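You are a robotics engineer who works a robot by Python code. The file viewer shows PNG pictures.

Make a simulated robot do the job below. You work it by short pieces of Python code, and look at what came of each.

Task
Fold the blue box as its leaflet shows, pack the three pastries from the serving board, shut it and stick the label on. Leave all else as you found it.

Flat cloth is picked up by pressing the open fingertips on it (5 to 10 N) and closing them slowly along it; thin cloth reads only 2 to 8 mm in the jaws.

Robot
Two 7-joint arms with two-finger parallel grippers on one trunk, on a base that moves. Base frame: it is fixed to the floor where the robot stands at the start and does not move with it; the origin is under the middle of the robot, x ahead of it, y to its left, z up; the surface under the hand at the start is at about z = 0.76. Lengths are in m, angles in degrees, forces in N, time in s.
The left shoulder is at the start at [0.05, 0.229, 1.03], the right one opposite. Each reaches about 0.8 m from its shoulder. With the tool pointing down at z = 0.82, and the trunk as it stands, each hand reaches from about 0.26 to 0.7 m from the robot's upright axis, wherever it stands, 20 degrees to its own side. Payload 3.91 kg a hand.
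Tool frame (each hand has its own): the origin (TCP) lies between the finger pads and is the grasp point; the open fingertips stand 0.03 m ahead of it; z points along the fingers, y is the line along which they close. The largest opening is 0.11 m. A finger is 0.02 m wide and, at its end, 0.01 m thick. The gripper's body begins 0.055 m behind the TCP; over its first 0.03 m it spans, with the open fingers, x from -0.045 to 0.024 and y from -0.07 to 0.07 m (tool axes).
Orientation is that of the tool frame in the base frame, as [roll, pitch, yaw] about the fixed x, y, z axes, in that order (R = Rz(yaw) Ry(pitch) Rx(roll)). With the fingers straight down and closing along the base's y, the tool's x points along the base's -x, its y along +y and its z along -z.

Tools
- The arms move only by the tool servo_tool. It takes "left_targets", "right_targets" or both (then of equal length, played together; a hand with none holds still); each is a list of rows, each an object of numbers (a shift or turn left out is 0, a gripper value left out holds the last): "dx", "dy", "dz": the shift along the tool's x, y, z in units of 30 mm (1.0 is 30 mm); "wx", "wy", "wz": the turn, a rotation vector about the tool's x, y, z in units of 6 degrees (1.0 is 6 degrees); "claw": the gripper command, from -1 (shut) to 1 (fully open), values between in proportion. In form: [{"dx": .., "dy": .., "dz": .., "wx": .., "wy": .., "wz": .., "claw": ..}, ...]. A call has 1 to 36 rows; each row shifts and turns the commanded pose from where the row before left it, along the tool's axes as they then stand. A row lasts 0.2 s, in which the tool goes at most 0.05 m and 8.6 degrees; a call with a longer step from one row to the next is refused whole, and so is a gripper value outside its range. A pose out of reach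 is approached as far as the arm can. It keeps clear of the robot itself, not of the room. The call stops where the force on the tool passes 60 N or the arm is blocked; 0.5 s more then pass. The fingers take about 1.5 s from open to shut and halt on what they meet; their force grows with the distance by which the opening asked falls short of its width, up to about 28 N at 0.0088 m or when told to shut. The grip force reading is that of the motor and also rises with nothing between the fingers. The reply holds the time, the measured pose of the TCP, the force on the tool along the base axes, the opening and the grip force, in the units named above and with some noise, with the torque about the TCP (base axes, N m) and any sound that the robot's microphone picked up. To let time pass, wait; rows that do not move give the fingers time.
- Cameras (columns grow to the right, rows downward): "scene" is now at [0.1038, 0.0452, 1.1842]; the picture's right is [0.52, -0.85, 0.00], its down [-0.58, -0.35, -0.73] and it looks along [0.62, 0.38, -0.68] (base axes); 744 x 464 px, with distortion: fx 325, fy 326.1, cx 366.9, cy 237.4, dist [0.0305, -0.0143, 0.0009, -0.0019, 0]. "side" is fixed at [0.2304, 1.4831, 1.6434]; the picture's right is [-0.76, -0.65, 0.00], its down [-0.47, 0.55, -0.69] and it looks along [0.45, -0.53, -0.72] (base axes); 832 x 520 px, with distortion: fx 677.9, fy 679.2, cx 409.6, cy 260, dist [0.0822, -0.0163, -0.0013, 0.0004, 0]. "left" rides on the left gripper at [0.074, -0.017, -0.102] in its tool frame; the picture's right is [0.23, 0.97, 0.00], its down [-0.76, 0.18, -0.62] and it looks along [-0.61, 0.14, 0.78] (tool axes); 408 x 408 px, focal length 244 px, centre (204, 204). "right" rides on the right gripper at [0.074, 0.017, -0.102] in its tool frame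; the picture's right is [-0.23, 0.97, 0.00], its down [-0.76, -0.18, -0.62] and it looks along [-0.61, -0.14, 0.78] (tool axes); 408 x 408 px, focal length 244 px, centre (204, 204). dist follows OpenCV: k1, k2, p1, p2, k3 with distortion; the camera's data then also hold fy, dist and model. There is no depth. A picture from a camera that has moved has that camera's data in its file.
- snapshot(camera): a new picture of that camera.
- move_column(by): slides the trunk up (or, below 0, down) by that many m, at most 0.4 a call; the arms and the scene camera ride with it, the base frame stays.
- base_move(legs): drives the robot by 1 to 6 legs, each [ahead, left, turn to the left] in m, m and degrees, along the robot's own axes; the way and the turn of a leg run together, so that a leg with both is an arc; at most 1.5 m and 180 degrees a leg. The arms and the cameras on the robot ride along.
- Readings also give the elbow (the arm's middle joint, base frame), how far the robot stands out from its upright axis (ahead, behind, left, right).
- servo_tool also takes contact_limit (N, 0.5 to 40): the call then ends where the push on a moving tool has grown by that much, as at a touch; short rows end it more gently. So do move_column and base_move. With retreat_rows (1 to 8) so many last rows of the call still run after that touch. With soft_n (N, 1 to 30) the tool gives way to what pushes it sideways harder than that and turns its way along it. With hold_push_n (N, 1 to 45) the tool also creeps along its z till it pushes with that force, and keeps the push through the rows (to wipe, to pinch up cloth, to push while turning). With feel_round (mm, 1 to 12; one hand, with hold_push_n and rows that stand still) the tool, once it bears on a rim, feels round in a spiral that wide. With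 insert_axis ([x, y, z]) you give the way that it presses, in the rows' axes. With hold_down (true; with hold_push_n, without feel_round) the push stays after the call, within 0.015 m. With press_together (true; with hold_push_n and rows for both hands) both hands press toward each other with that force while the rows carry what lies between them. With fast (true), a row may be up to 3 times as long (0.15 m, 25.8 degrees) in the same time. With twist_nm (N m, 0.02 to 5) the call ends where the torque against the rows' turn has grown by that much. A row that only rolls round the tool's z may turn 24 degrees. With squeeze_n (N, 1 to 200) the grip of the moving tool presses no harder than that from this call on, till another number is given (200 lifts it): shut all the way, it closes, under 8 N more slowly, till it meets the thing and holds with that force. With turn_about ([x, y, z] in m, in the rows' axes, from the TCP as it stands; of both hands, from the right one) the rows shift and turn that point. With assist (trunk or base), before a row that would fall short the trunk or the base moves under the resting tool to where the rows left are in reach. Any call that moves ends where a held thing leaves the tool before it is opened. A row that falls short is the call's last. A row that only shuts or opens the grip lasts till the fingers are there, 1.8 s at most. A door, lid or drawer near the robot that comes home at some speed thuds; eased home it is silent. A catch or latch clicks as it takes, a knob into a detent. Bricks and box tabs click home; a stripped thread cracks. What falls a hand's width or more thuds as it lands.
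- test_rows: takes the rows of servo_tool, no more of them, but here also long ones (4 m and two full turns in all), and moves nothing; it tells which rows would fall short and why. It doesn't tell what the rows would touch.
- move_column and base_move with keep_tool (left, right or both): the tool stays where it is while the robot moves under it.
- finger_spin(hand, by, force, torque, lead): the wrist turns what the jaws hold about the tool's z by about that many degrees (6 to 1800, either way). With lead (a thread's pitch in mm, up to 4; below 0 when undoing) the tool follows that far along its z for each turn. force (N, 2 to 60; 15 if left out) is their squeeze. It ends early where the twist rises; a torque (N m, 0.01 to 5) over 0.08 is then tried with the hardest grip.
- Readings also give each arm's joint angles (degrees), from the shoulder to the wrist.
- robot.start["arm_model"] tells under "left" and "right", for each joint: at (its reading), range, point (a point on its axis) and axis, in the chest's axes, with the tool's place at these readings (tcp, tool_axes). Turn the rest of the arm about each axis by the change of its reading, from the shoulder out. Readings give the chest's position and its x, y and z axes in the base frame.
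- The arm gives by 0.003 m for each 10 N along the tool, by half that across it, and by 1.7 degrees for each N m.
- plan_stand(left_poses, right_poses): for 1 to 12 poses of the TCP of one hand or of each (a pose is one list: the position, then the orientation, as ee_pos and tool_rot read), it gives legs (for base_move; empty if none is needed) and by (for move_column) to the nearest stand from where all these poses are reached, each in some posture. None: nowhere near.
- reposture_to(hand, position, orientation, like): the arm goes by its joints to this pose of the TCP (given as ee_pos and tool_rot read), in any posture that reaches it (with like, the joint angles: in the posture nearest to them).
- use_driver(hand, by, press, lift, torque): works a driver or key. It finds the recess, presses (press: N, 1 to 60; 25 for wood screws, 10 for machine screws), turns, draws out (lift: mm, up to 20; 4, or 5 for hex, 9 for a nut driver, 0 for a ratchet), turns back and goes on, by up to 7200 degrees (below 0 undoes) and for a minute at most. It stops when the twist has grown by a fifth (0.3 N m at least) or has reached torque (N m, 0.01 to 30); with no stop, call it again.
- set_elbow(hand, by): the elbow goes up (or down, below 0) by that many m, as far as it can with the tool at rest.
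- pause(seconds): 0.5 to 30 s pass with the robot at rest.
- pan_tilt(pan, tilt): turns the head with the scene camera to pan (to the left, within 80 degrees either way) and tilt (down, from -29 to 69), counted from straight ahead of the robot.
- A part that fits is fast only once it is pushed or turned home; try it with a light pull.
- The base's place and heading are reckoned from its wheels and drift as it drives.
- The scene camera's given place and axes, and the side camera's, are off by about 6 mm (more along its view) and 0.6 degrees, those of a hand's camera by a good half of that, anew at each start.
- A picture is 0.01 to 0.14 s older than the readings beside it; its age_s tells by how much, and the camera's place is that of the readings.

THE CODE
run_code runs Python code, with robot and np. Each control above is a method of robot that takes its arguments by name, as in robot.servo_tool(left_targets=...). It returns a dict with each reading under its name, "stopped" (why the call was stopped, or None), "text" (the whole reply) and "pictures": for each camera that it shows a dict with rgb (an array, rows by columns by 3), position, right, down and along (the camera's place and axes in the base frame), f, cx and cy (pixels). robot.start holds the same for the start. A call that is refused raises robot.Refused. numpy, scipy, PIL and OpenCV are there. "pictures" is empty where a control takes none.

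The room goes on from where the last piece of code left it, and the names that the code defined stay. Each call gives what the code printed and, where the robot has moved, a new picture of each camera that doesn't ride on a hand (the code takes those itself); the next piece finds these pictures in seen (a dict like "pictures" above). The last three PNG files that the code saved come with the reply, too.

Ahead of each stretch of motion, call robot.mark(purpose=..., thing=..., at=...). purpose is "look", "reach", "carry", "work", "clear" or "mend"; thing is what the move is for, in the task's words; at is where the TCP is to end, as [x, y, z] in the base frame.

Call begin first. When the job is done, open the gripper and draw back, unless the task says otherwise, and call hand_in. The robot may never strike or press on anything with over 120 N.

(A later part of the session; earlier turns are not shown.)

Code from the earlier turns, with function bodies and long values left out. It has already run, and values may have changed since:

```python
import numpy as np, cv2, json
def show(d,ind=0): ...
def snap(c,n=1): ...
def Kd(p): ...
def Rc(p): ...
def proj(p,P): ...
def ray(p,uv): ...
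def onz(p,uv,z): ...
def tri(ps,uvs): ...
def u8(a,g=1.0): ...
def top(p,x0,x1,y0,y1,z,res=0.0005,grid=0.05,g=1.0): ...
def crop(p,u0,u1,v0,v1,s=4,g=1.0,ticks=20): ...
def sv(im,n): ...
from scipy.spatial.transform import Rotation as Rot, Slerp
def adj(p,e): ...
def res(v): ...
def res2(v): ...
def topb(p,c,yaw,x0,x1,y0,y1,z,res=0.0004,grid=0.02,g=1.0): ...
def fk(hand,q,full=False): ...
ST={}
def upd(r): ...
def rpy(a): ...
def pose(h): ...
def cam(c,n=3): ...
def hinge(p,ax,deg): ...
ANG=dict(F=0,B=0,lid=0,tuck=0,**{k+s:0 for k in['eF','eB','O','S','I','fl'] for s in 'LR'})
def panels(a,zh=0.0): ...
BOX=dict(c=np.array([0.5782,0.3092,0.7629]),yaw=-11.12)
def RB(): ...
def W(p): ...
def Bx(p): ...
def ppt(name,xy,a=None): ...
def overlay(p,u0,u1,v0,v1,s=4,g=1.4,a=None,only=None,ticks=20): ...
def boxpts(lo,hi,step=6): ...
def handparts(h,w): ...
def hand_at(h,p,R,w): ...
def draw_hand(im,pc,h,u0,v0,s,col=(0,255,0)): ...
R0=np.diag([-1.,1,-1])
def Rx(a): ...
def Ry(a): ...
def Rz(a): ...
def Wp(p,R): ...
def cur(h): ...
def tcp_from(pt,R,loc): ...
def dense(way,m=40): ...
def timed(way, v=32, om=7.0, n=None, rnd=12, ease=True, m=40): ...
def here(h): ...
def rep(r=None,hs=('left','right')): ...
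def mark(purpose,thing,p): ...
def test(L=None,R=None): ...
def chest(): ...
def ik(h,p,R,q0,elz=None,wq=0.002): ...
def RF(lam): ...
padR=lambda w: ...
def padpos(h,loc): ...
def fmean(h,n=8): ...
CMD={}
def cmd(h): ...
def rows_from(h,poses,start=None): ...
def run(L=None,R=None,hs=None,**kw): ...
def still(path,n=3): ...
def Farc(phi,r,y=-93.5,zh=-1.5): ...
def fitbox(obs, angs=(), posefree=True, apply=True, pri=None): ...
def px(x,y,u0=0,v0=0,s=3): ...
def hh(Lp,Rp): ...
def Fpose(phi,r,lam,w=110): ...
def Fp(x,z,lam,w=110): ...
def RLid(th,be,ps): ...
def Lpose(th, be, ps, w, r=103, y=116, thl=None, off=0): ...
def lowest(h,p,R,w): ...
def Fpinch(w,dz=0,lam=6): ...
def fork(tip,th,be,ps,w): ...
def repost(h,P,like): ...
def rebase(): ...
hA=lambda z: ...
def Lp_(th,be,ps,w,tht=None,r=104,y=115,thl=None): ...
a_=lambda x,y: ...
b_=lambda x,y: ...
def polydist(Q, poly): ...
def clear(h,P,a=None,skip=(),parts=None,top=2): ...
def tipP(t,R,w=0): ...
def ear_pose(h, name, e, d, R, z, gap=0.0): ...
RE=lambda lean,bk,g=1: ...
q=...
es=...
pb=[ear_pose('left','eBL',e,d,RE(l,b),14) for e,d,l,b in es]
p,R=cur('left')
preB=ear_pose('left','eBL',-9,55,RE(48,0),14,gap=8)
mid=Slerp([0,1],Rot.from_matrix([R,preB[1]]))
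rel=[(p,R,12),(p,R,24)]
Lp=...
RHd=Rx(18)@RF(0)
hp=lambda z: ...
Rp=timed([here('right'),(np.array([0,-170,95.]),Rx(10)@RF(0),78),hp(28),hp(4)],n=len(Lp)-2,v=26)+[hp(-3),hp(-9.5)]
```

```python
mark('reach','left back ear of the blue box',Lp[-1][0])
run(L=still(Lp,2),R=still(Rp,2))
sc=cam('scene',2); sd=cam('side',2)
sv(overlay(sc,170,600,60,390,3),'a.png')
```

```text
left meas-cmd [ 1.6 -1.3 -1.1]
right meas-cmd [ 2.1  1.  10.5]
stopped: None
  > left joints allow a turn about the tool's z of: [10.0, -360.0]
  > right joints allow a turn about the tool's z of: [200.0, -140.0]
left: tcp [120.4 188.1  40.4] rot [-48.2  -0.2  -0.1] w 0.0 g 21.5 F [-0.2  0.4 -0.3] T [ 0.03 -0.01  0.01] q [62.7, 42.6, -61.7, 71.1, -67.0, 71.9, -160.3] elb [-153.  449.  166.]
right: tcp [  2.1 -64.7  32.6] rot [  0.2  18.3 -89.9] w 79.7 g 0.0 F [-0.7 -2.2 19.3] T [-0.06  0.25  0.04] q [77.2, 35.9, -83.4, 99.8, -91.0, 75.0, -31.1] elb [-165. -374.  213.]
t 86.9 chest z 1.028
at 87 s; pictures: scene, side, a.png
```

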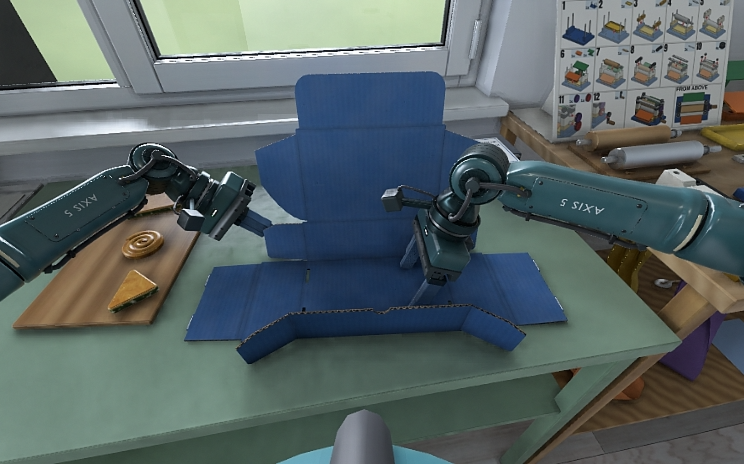

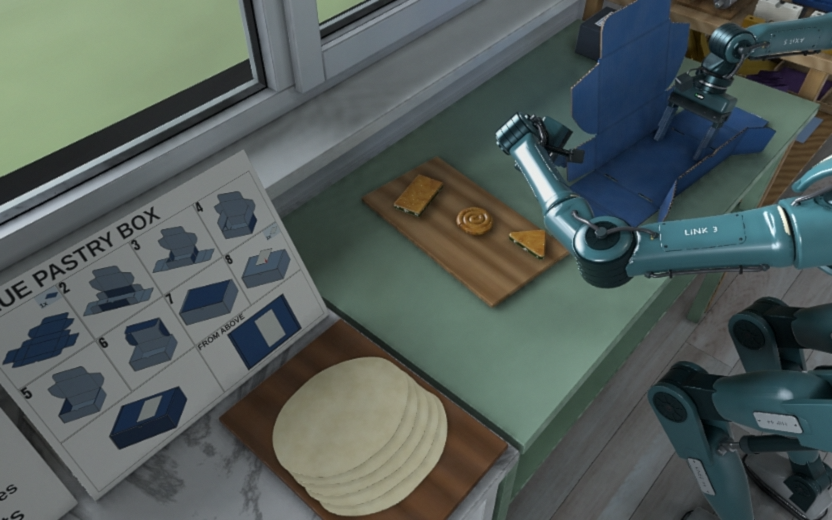

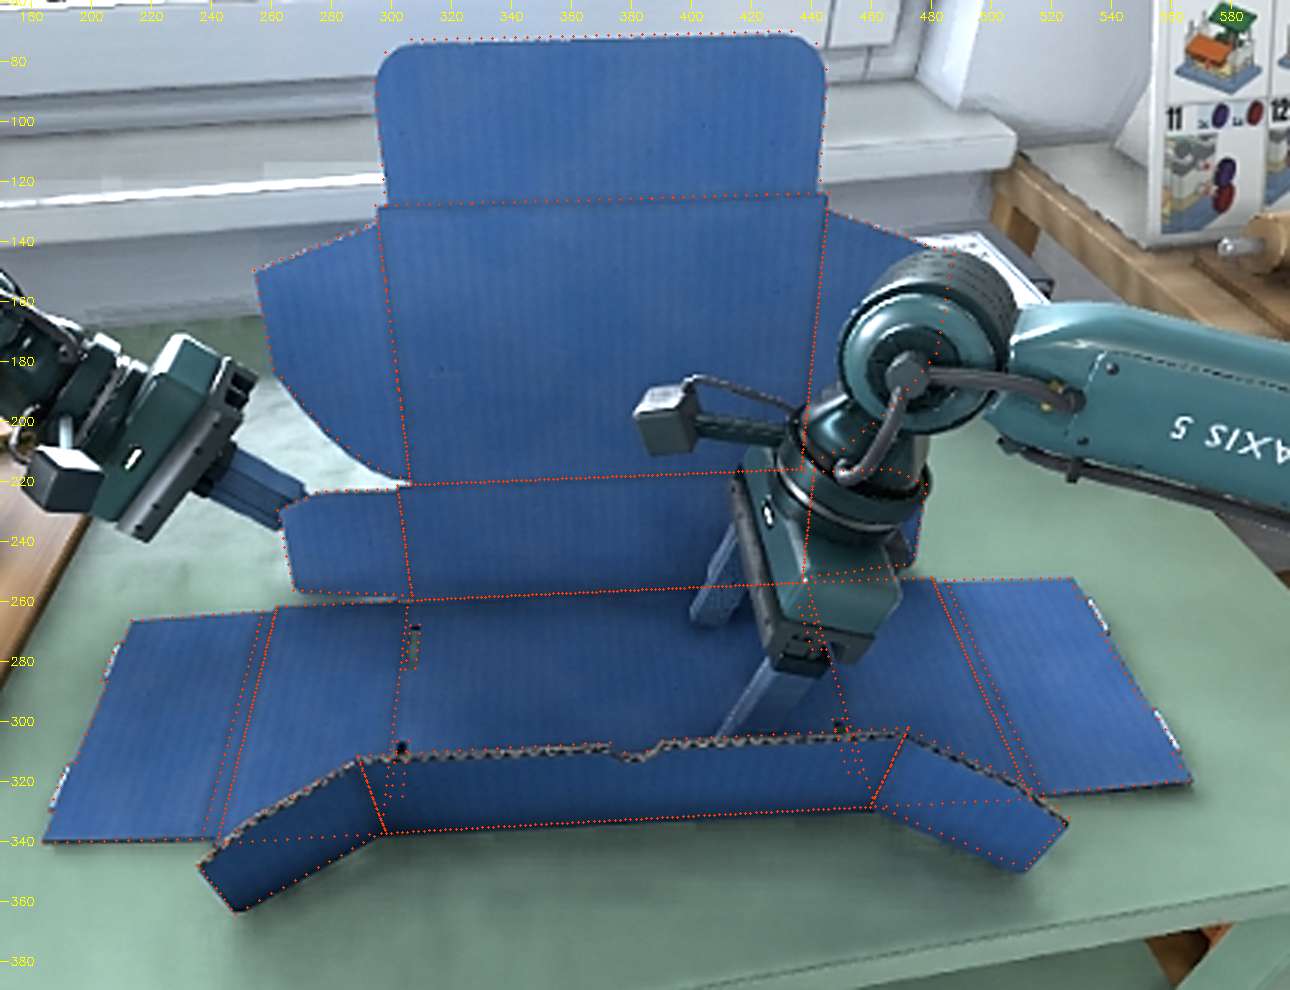

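```python
mark('work','fold the left back ear in',pb[-1][0])
run(L=still(pb,2))
sc=cam('scene',1); ll=cam('left',1); a=dict(ANG); a['eBL']=170
sv(overlay(ll,0,408,0,290,2,a=a),'b.png'); sv(overlay(sc,220,420,160,330,4,a=a),'a.png')
pbr=[ear_pose('left','eBL',e,d,RE(l,b),14) for e,d,l,b in[(165,55,25,17),(148,55,26,16),(126,55,27,14),(103,55,28,11),(82,56,29,8),(68,58,30,6)]]
mark('clear','left back ear',pbr[-1][0])
run(L=still(pbr,1))
sc=cam('scene',2); ll=cam('left',1); ANG['eBL']=90
sv(overlay(sc,220,420,160,330,4),'c.png')
```

```text
left meas-cmd [ 1.7 -1.  -0.1]
stopped: None
  > left joints allow a turn about the tool's z of: [60.0, -330.0]
left: tcp [56.6 76.2 46.9] rot [-25.2 -16.9   0.1] w 0.0 g 21.5 F [-0.9  0.1 -0.2] T [0.02 0.04 0.  ] q [69.3, 37.4, -73.9, 103.4, -109.4, 67.0, -117.0] elb [-130.  423.  182.]
t 89.6 chest z 1.028
left meas-cmd [ 2.  -0.5 -1.3]
stopped: None
  > left joints allow a turn about the tool's z of: [40.0, -300.0]
left: tcp [ 32.6 165.8  44.6] rot [-29.9  -6.1   0.2] w 0.0 g 21.3 F [-0.7 -0.1 -0.1] T [0.01 0.   0.04] q [65.1, 52.4, -69.3, 104.5, -89.5, 67.2, -131.9] elb [-185.  484.  192.]
t 91.5 chest z 1.033
at 91 s; pictures: scene, side, b.png, a.png, c.png
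```

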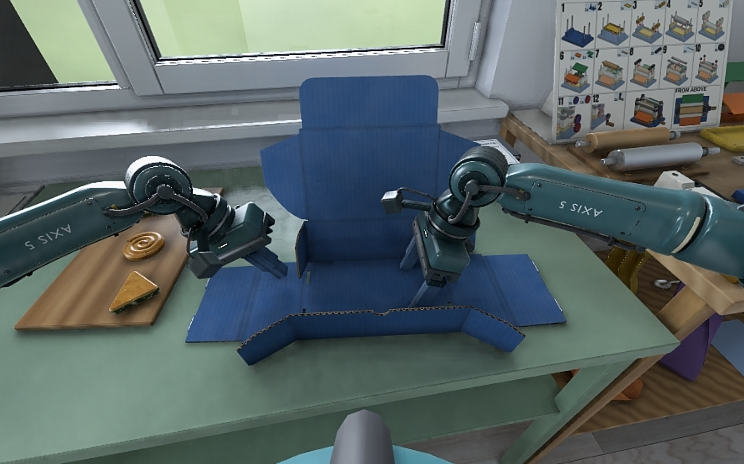

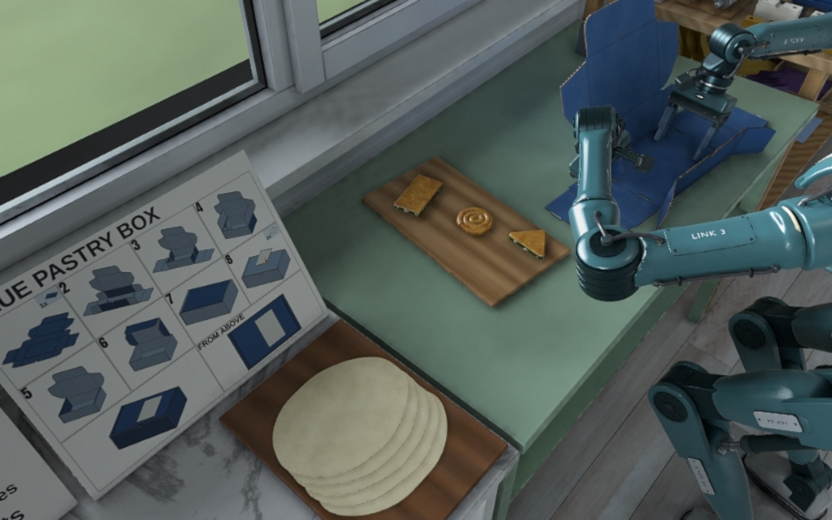

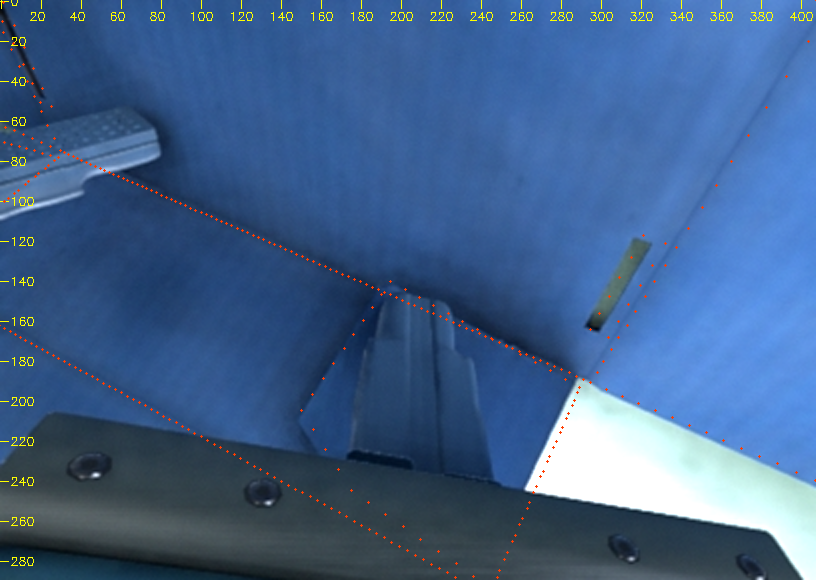

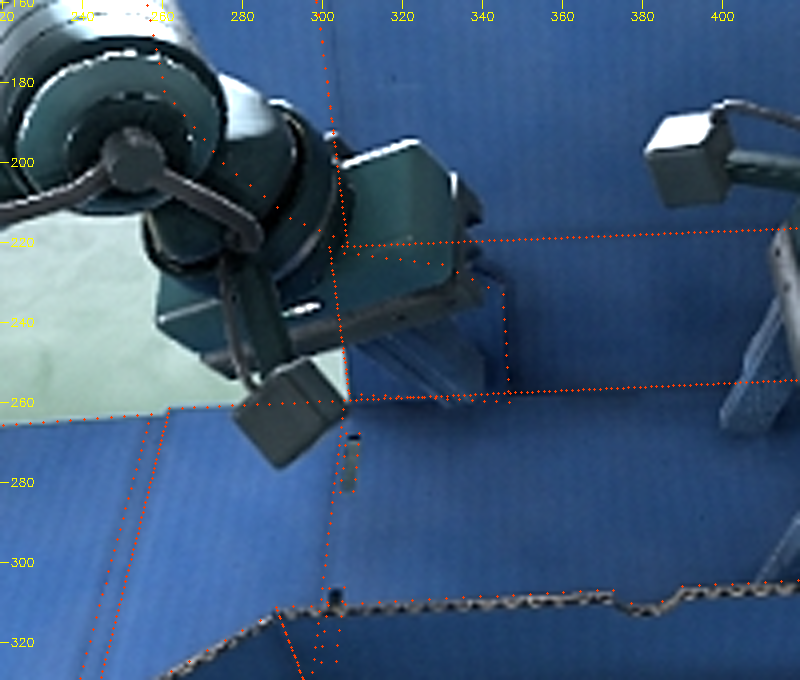

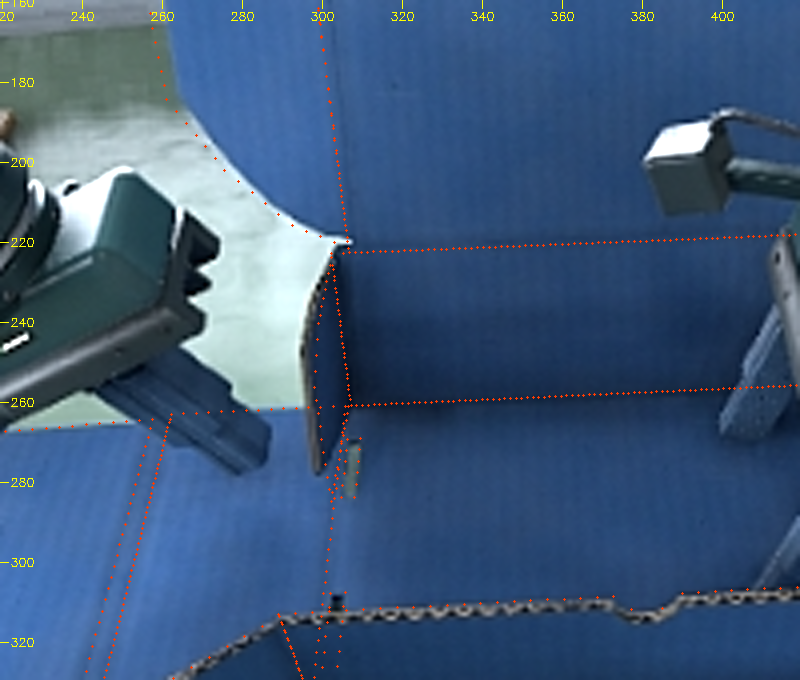

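```python
c_=lambda x,y:px(x,y,220,160,4)
ob=[(sc,(300.5,129.5),'lid',(304,110)),(sc,(440,123.5),'lid',(304,-110)),(sc,(260.5,150.5),'flL',(272,177)),(sc,c_(350,241),'B',(154,111)),(sc,c_(318,474),'eBL',(80.5,190,-1.5)),(sc,c_(304,352),'eBL',(135,190,-1.5))]
fitbox(ob,['B','eBL','flL'],posefree=False)
ef=[(-29,52,30,-4),(-8,53,30,-4),(15,54,30,-4),(40,54,30,-4),(65,54,30,-3),(90,54,30,-3),(115,54,29,-3),(138,54,27,-4),(156,54,26,-5),(167,54,25,-6),(173,54,25,-6)]
pf=[ear_pose('left','eFL',e,d,RE(l,b),12) for e,d,l,b in ef]
preF=ear_pose('left','eFL',-29,54,RE(30,-4),12,gap=9)
rebase()
tr=timed([here('left'),tipP([-20,190,24],RE(30,2)),tipP([-100,214,24],RE(30,-4)),tipP([-140,200,21],RE(30,-4)),preF],v=30,rnd=10,ease=False)
print([clear('left',x,top=1,skip=['OL','SL','IL','base'])[0] for x in tr])
q=ST['left_joint angles']
for (e,_,_,_),P in zip(ef,pf):
    a=dict(ANG); a['eFL']=e; o=ik('left',P[0],P[1],q,200); q=o[0]
    print(e,np.round(P[0]+30*P[1][:,2]),clear('left',P,a,skip=[('eFL','f'),'OL','base','SL','IL']),o[0],o[1],hh(P,here('right'))[0])
pfr=[ear_pose('left','eFL',e,d,RE(l,b),12) for e,d,l,b in[(166,54,25,-6),(149,54,25,-5),(127,54,25,-4),(104,54,24,-3),(83,55,22,-2),(68,57,19,-1)]]
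print(len(tr),robot.test_rows(left_targets=rows_from('left',tr+pf+pfr))['text'])
```

```text
shift [0. 0. 0.] {'B': np.float64(69.0), 'eBL': np.float64(88.2), 'flL': np.float64(-10.6)} res [-2.1 -2.3 -0.6 -0.3 -0.4 -1.5 -0.2  0.1  0.   0.6 -0.  -0.7]
[(37.0, 'eBL', 'fm'), (108.4, 'eFL', 'cam'), (76.4, 'F', 'fm'), (76.7, 'F', 'fm'), (26.3, 'eFL', 'fm'), (18.7, 'eFL', 'fm'), (13.6, 'eFL', 'fm'), (7.3, 'eFL', 'fm'), (6.6, 'eFL', 'fp')]
-29 [-132.  148.   18.] [(27.3, 'eFL', 'mtm'), (27.6, 'eFL', 'mtp')] [  57.7   65.9  -69.   134.2  -90.1   66.  -113. ] 0.0 190.7
-8 [-108.  167.   18.] [(31.7, 'eFL', 'mtm'), (31.7, 'eFL', 'mtp')] [  55.7   67.   -65.3  129.1  -86.4   67.8 -119.9] 0.0 194.5
15 [-81. 174.  18.] [(33.1, 'eFL', 'mtm'), (34.3, 'eFL', 'mtp')] [  57.9   65.3  -66.   123.4  -84.1   69.1 -123.9] 0.0 190.4
40 [-56. 169.  18.] [(34.5, 'eFL', 'mtm'), (38.7, 'eFL', 'mtp')] [  61.6   61.9  -68.8  118.   -83.    69.6 -125.6] 0.0 178.8
65 [-36. 153.  18.] [(38.4, 'eFL', 'mtm'), (41.8, 'F', 'fm')] [  65.    57.8  -71.9  114.3  -83.9   68.9 -125.1] 0.0 160.9
90 [-26. 128.  18.] [(25.7, 'eBL', 'fm'), (28.2, 'eBL', 'fp')] [  68.    53.   -74.8  111.6  -84.8   68.1 -122.6] 0.0 136.4
115 [-25. 107.  17.] [(25.0, 'eBL', 'fp'), (25.3, 'eBL', 'fm')] [  69.7   49.2  -76.6  110.9  -86.7   68.3 -118.9] 0.0 115.2
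138 [-33.  87.  17.] [(22.5, 'eBL', 'body'), (32.2, 'eFL', 'mtm')] [  71.2   45.2  -77.9  110.9  -88.4   70.  -114. ] 0.0 94.0
156 [-45.  74.  17.] [(21.9, 'F', 'fp'), (22.8, 'F', 'fm')] [  71.9   43.1  -78.9  112.1  -89.2   70.7 -110.1] 0.0 82.4
167 [-55.  68.  17.] [(11.8, 'F', 'fp'), (12.8, 'F', 'fm')] [  72.2   41.9  -79.4  113.1  -89.5   71.7 -107.6] 0.0 78.5
173 [-61.  65.  17.] [(5.7, 'F', 'fp'), (6.7, 'F', 'fm')] [  72.3   41.9  -79.7  114.3  -90.    71.4 -106.3] 0.0 79.0
9 every row is in reach
at 91 s; pictures: scene, side
```

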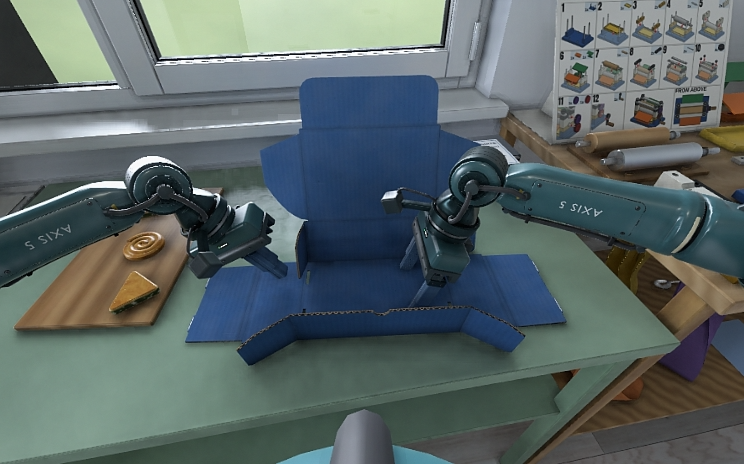

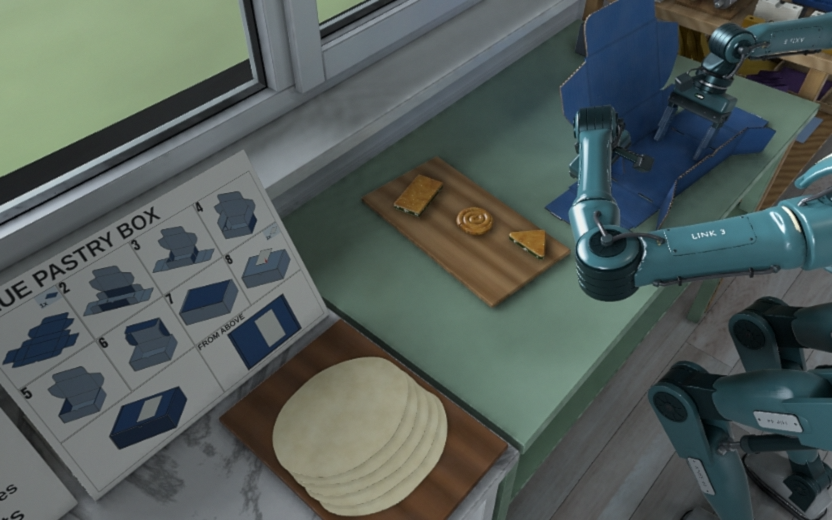

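```python
pf=[ear_pose('left','eFL',e,d,RE(l,b),9) for e,d,l,b in ef]
pfr=[ear_pose('left','eFL',e,d,RE(l,b),10) for e,d,l,b in[(166,54,25,-6),(149,54,25,-5),(127,54,25,-4),(104,54,24,-3),(83,55,22,-2),(66,57,19,-1)]]
mark('reach','left front ear of the blue box',tr[-1][0]); run(L=tr)
mark('work','fold the left front ear in',pf[-1][0]); run(L=still(pf,2))
ll=cam('left',1); a=dict(ANG); a['eFL']=171; sv(overlay(ll,0,408,0,290,2,a=a),'b.png')
mark('clear','left front ear',pfr[-1][0]); run(L=still(pfr,1),hs=['left','right'])
sc=cam('scene',2); ll=cam('left',1); ANG['eFL']=88
sv(overlay(sc,170,420,190,380,4),'a.png'); sv(overlay(ll,0,408,0,290,3),'c.png')
```

```text
left meas-cmd [ 1.1 -0.5 -0.1]
stopped: None
  > left joints allow a turn about the tool's z of: [60.0, -280.0]
left: tcp [-136.1  160.4   43.5] rot [-29.9   4.3   0.1] w 0.0 g 22.0 F [ 0.1  0.8 -0.2] T [ 0.02 -0.03 -0.01] q [59.4, 66.1, -71.0, 135.6, -90.6, 65.4, -111.3] elb [-242.  528.  204.]
t 93.7 chest z 1.032
left meas-cmd [-0.  -0.7  1.1]
stopped: None
  > left joints allow a turn about the tool's z of: [60.0, -280.0]
left: tcp [-58.1  77.3  42.4] rot [-25.1   5.8   0.3] w 0.0 g 22.1 F [3.8 0.3 1.4] T [-0.01 -0.07  0.07] q [68.3, 41.3, -74.8, 114.6, -92.1, 74.5, -105.9] elb [-144.  440.  183.]
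t 96.3 chest z 1.0311
left meas-cmd [-1.4  0.4  2.9]
stopped: None
  > left joints allow a turn about the tool's z of: [50.0, -290.0]
left: tcp [-33.9 163.6  44.7] rot [-19.1   1.   -0.1] w 0.0 g 21.5 F [-0.7 -0.8  0.7] T [-0.01 -0.03  0.01] q [69.1, 52.5, -73.4, 115.4, -91.9, 78.5, -116.6] elb [-181.  484.  200.]
right: tcp [  2.1 -64.6  32.6] rot [  0.1  18.4 -90. ] w 79.9 g 0.0 F [-0.1 -3.2 18.7] T [-0.07  0.32  0.04] q [77.1, 35.8, -83.5, 99.8, -91.1, 74.9, -31.2] elb [-161. -376.  210.]
t 98.2 chest z 1.0311
at 98 s; pictures: scene, side, b.png, a.png, c.png
```

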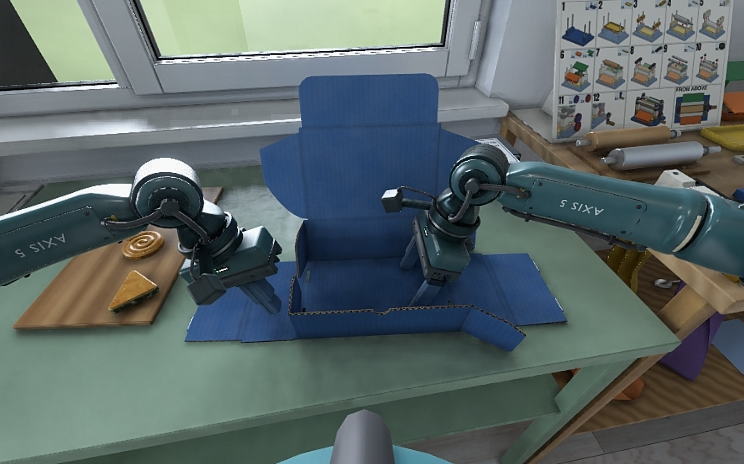

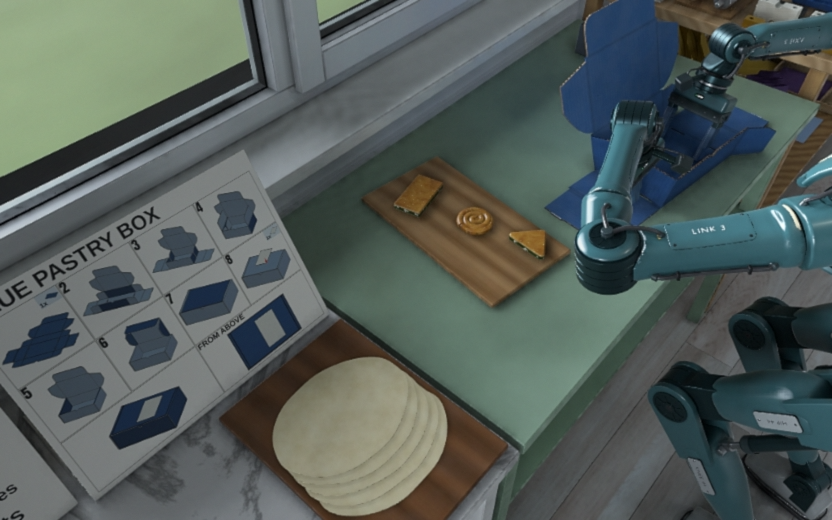

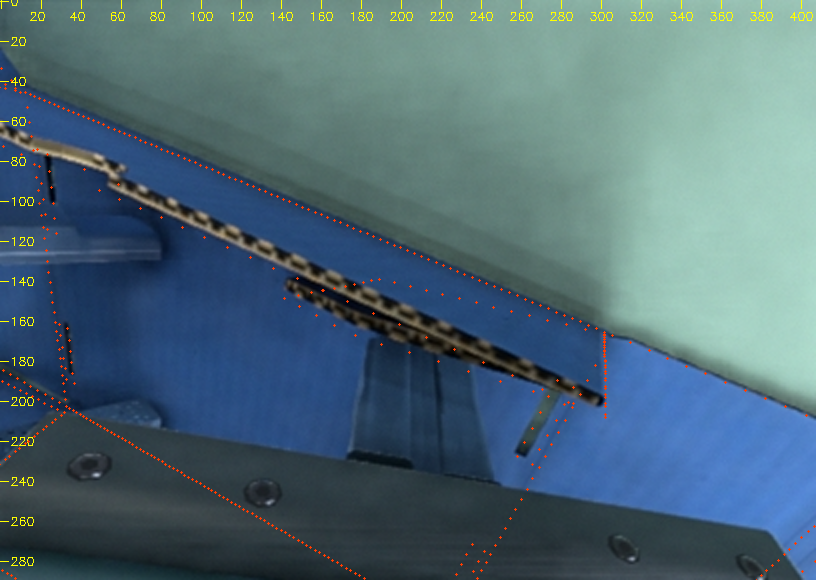

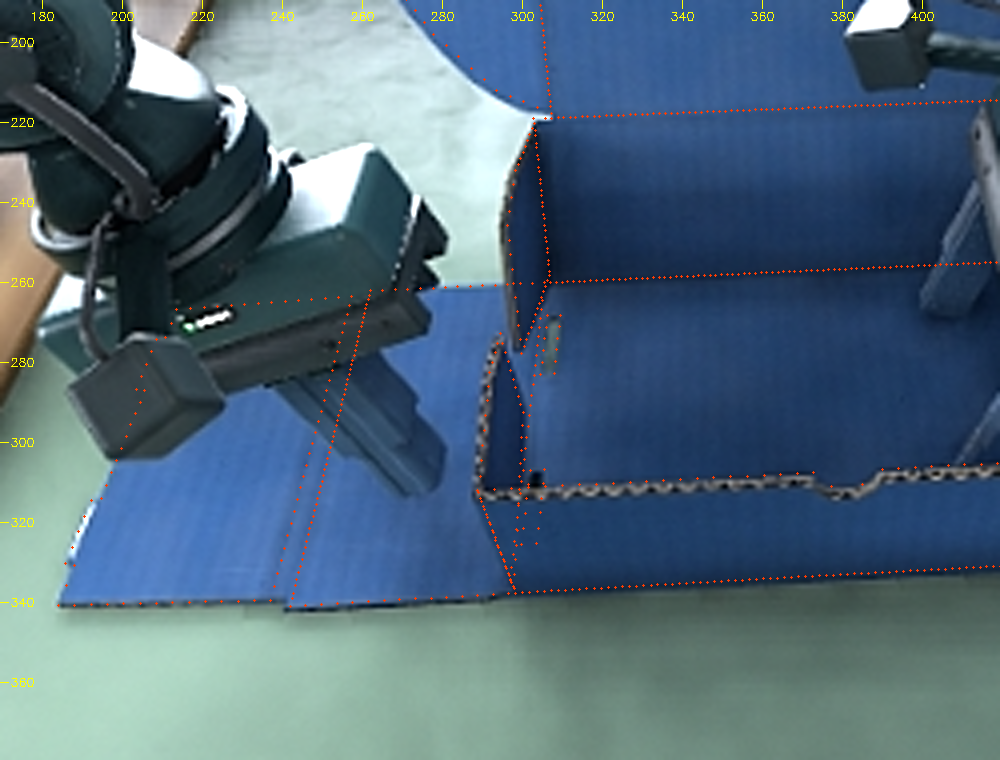

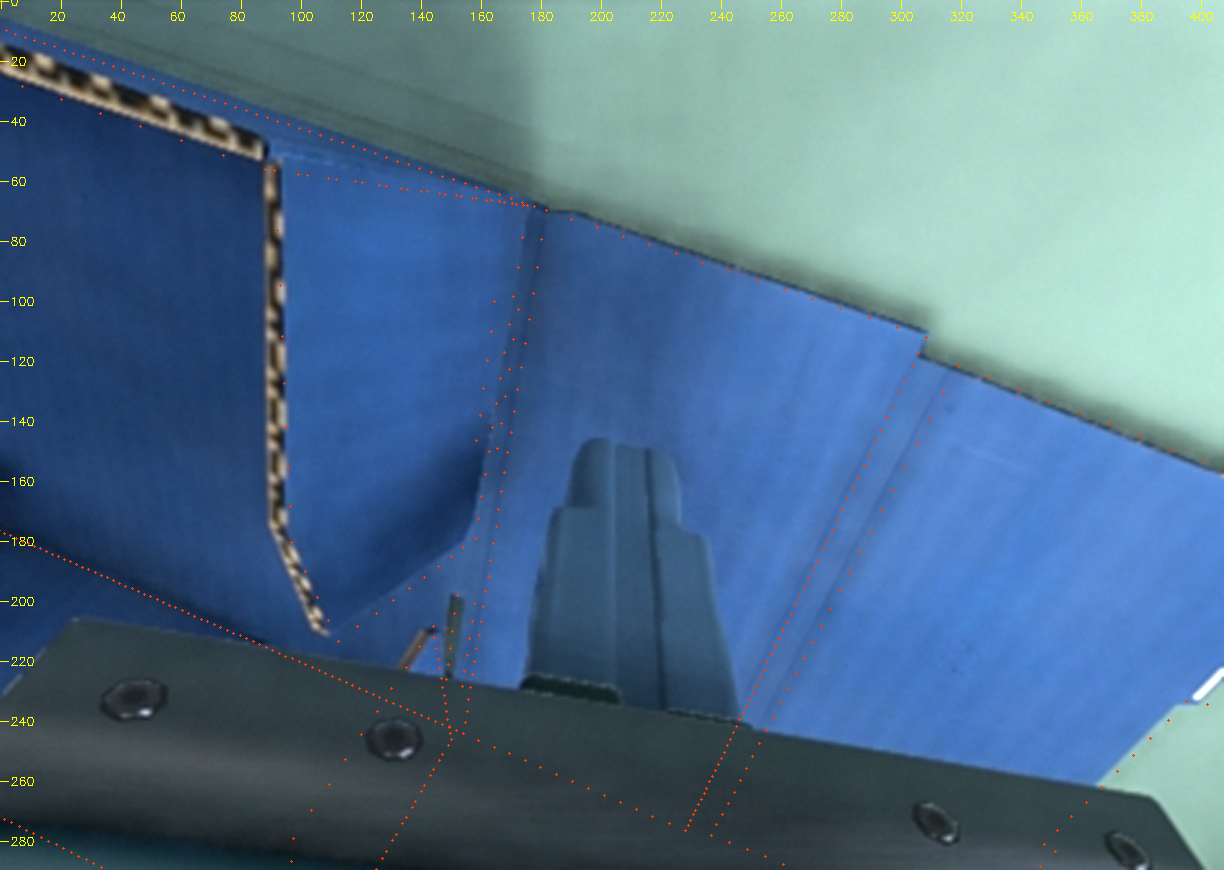

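```python
ANG.update(F=82,eFL=89,B=69)
def RS(lam,g=1): return Rx(-lam*g)@R0
def padB(g,w): return np.array([0,g*w/2,30.])   # outer finger's pad tip (left hand: +y)
def Sp(y,z,lam,w,g=1,x=0): 
    R=RS(lam,g); return (tcp_from([x,g*y,z],R,padB(g,w)),R,w)
YP=-78
def Fpinch(w,dz=0,lam=8,dx=0): 
    R=RF(lam); tip=np.array([-77,YP,-1.5])+Ry(82)@np.array([-44.,0,0])+[dx,0,dz]; return (tip-R@np.array([0,0,30.]),R,w)
CMD.pop('left',None)
c=cmd('right')
Rp=timed([(c[0],c[1],80),(c[0]+[0,-2,30],c[1],72),tipP([-22,-70,88],Rx(8)@RF(2),44),tipP([-62,-76,96],RF(6),34),tipP([-86,-78,84],RF(8),30),Fpinch(14,12),Fpinch(8)],v=26,rnd=8)
preS=Sp(297,13,45,85)
Lp=timed([here('left'),Sp(230,26,28,40,x=-15),Sp(290,26,40,80),preS],n=len(Rp))
print(len(Rp),[clear('right',x,top=1,skip=['base','OR'])[0][0] for x in Rp]); print([clear('left',x,top=1)[0][0] for x in Lp],lowest('left',*preS))
print(ik('left',preS[0],preS[1],ST['left_joint angles'],170))
print(robot.test_rows(left_targets=rows_from('left',Lp),right_targets=rows_from('right',Rp))['text'])
```

```text
10 [27.2, 31.9, 32.5, 33.2, 29.4, 17.9, 14.3, 8.4, 4.0, 2.6]
[14.3, 16.5, 18.7, 20.6, 21.5, 21.3, 20.8, 24.2, 23.9, 22.3] {'fp': 6, 'fm': 73, 'body': 64, 'wrist': 110, 'cam': 135}
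(array([  36.6,   66.3,  -35.4,   99.8,  -67.3,   76.9, -156.4]), 0.0, array([-277.,  537.,  170.]))
every row is in reach
at 98 s; pictures: scene, side
```

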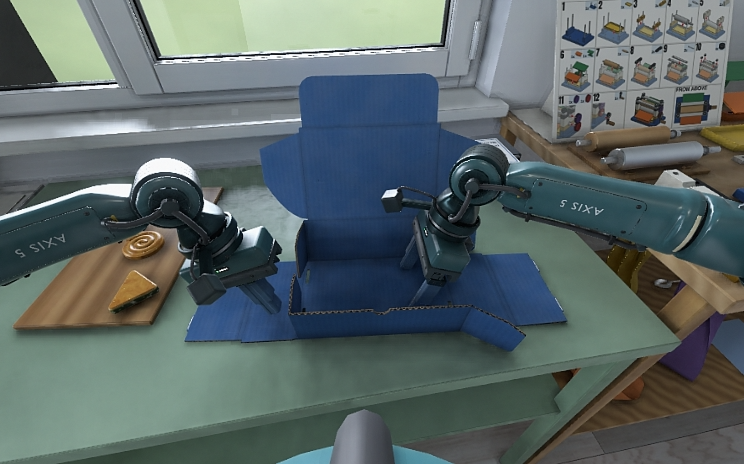

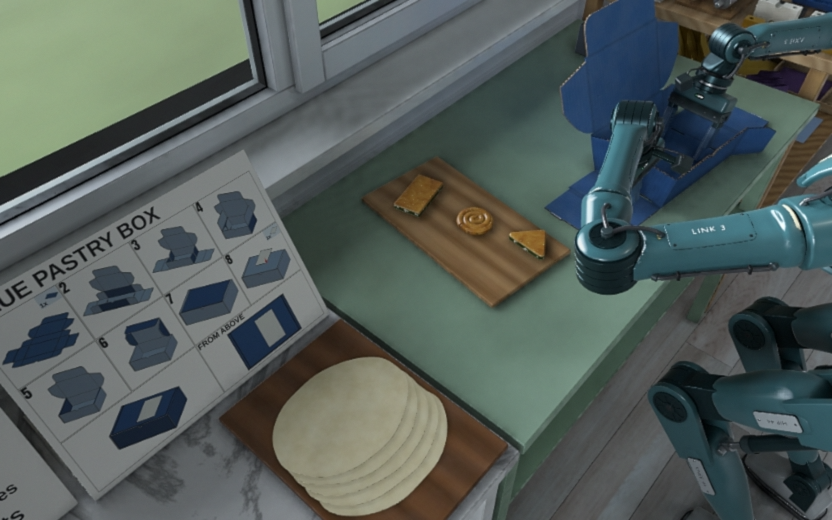

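```python
Rp=timed([(c[0],c[1],80),(c[0]+[0,-2,30],c[1],72),tipP([-22,-70,88],Rx(8)@RF(2),44),tipP([-62,-76,98],RF(6),34),tipP([-86,-78,88],RF(8),30),Fpinch(16,12),Fpinch(9)],n=13,rnd=8)
Lp=timed([here('left'),Sp(230,26,28,40,x=-15),Sp(290,26,40,80),preS],n=len(Rp))
mark('reach','front wall, to tilt the box by it',Rp[-1][0]); run(L=Lp,R=Rp)
rebase(); p0,R_0=cur('right'); P0=(p0.copy(),R_0.copy())
up=(p0+[0,-8,20],Rx(6.5)@R_0,0)
mark('work','tilt the box to get under the left side wall',up[0])
run(R=[(p0,R_0,0)]*2+timed([(p0,R_0,0),up],n=5)+[up])
sc=cam('scene',2); ll=cam('left',1)
sv(crop(sc,100,600,60,390,2,1.4),'a.png'); sv(crop(ll,0,408,0,290,2,1.4),'c.png')
```

```text
left meas-cmd [-0.5  0.  -1.1]
right meas-cmd [1.1 0.8 0.1]
stopped: None
  > left joints allow a turn about the tool's z of: [10.0, -340.0]
  > right joints allow a turn about the tool's z of: [180.0, -160.0]
left: tcp [ -0.5 288.2  63.2] rot [-45.    0.3   0.2] w 85.4 g 0.1 F [-0.2 -0.6  0. ] T [-0.    0.01 -0.04] q [55.5, 72.4, -61.9, 99.7, -58.5, 68.0, -161.3] elb [-274.  544.  218.]
right: tcp [-86.2 -77.2  71.9] rot [  8.3   0.1 -89.7] w 9.7 g 0.1 F [ 0.9  0.4 -0.2] T [-0.01 -0.01 -0.01] q [86.3, 36.0, -89.1, 124.4, -101.3, 89.7, -5.1] elb [-161. -377.  260.]
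t 102.1 chest z 1.037
right meas-cmd [ 0.8 -0.8 -0. ]
stopped: None
  > right joints allow a turn about the tool's z of: [180.0, -160.0]
right: tcp [-85.4 -86.   91.9] rot [  8.3   6.5 -90. ] w 2.6 g 28.3 F [-0.8 -0.2 -0.2] T [-0.17 -0.02  0.  ] q [86.1, 41.9, -85.1, 126.4, -98.1, 85.9, -8.2] elb [-178. -400.  261.]
t 104.4 chest z 1.037
at 104 s; pictures: scene, side, a.png, c.png
```

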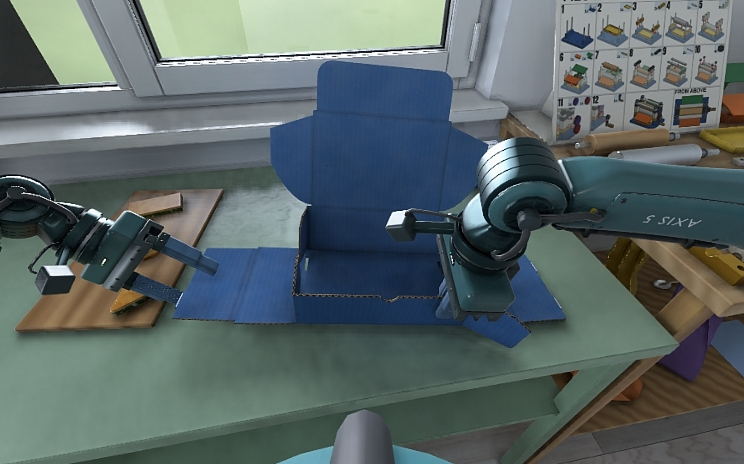

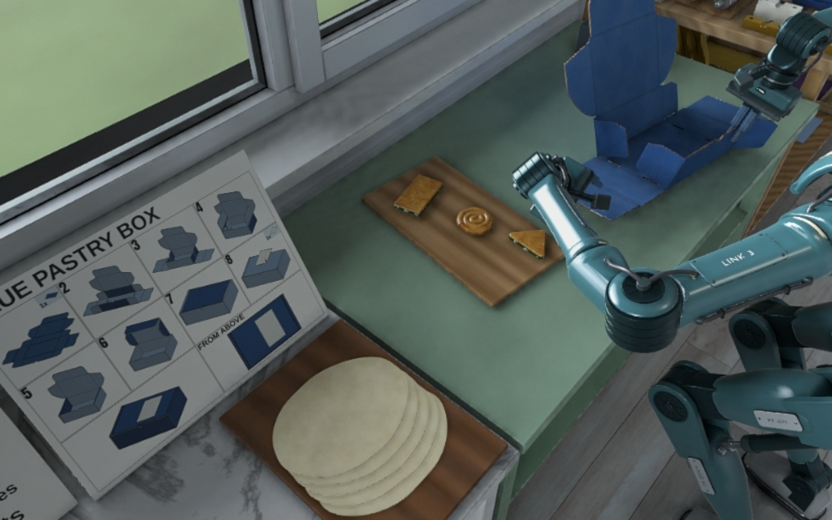

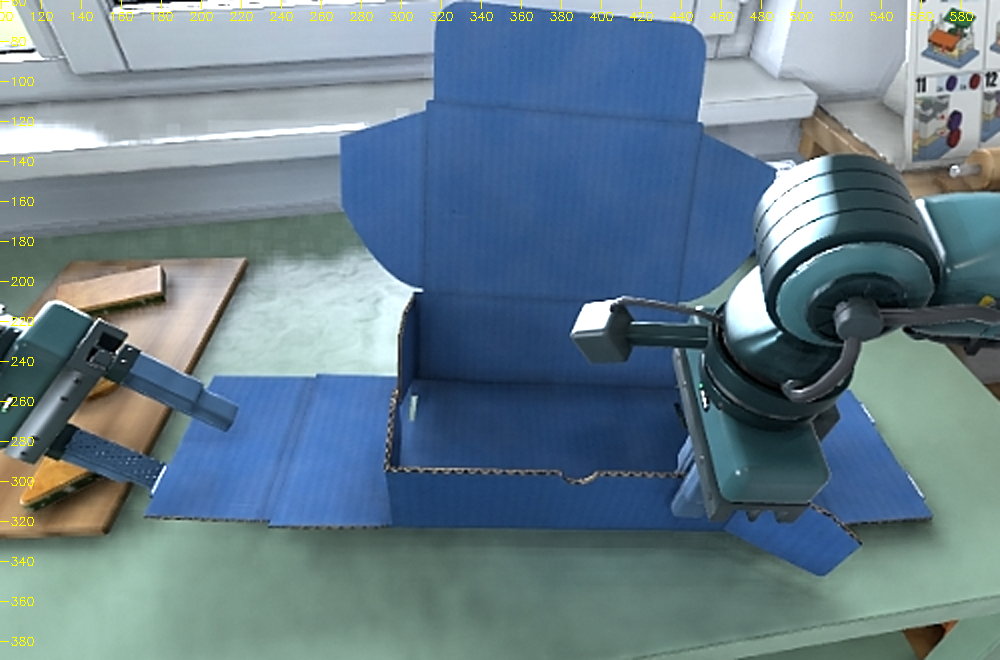

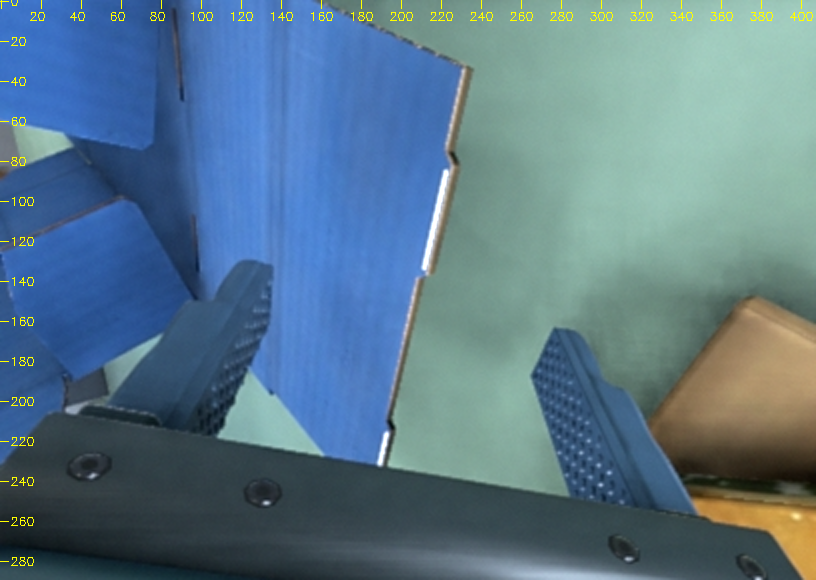

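```python
Xc,e=tri([ll,sc],[px(470,66,0,0,2),px(145,516,100,60,2)]); print('flap corner',Bx(Xc),e)
if Bx(Xc)[2]>42:
    ins=Sp(254.5,9,45,85)
    mark('reach','under the left side wall',ins[0]); run(L=timed([here('left'),ins],v=16))
    dn=(P0[0]+[0,0,0.5],P0[1],0)
    RA=RF(-2.5)
    hA=lambda z:(tcp_from([-14,-78,z],RA,[0,45,30]),RA,90)
    Rp=timed([(cmd('right')[0],cmd('right')[1],0),dn],n=4)+[(dn[0],dn[1],14),(dn[0]+[1,0,0],dn[1],30),(dn[0]+[3,0,0],dn[1],44)]
    mark('carry','box back onto the table',dn[0]); run(R=Rp)
    Rp=timed([(dn[0]+[3,0,0],dn[1],44),(hA(24)[0],RA,86),hA(2)],v=14)+[hA(-5),hA(-11),hA(-13)]
    mark('work','hold the floor of the blue box down',hA(0)[0]); run(R=still(Rp,1),hs=['left','right'])
    sc=cam('scene',2); ll=cam('left',1); ANG.update(OL=9,SL=3,IL=3)
    sv(overlay(sc,130,600,60,390,3),'a.png'); sv(overlay(ll,0,408,0,290,3),'c.png')
```

```text
flap corner [-67.7781 275.0051  58.7379] [0.0003452938999467201, 0.00034529389994662323]
left meas-cmd [ 0.1  0.4 -0.9]
stopped: None
  > left joints allow a turn about the tool's z of: [20.0, -330.0]
left: tcp [  0.1 246.1  59.4] rot [-44.8  -0.1   0.2] w 85.4 g 0.1 F [-0.   0.3 -0.5] T [-0.06  0.   -0.01] q [56.9, 68.6, -62.7, 103.6, -62.8, 64.7, -154.0] elb [-256.  539.  206.]
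t 105.9 chest z 1.0292
right meas-cmd [ 0.2 -1.  -0.2]
stopped: None
  > right joints allow a turn about the tool's z of: [180.0, -160.0]
right: tcp [-83.  -78.2  72.2] rot [  8.    0.1 -90.1] w 44.0 g 0.1 F [ 0.3 -0.1 -0.1] T [-0.03  0.02  0.01] q [86.9, 35.8, -88.1, 123.8, -100.1, 90.5, -5.3] elb [-159. -374.  253.]
t 107.7 chest z 1.0292
right meas-cmd [-0.8  0.2 11.8]
stopped: None
  > right joints allow a turn about the tool's z of: [190.0, -150.0]
left: tcp [ -0.2 246.4  60.9] rot [-44.9  -0.4   0.1] w 85.5 g 0.5 F [ 1.2 -0.4 -1.3] T [ 0.02  0.02 -0.02] q [56.8, 68.6, -62.8, 103.5, -62.8, 64.7, -154.2] elb [-256.  539.  206.]
right: tcp [-58.5 -77.8  30.7] rot [ -0.2   0.1 -90.2] w 87.6 g 0.0 F [-10.   -5.   28.5] T [-0.14 -1.06 -0.11] q [82.1, 33.2, -89.9, 111.2, -97.3, 88.5, -14.9] elb [-153. -364.  233.]
t 109.7 chest z 1.0296
at 110 s; pictures: scene, side, a.png, c.png
```

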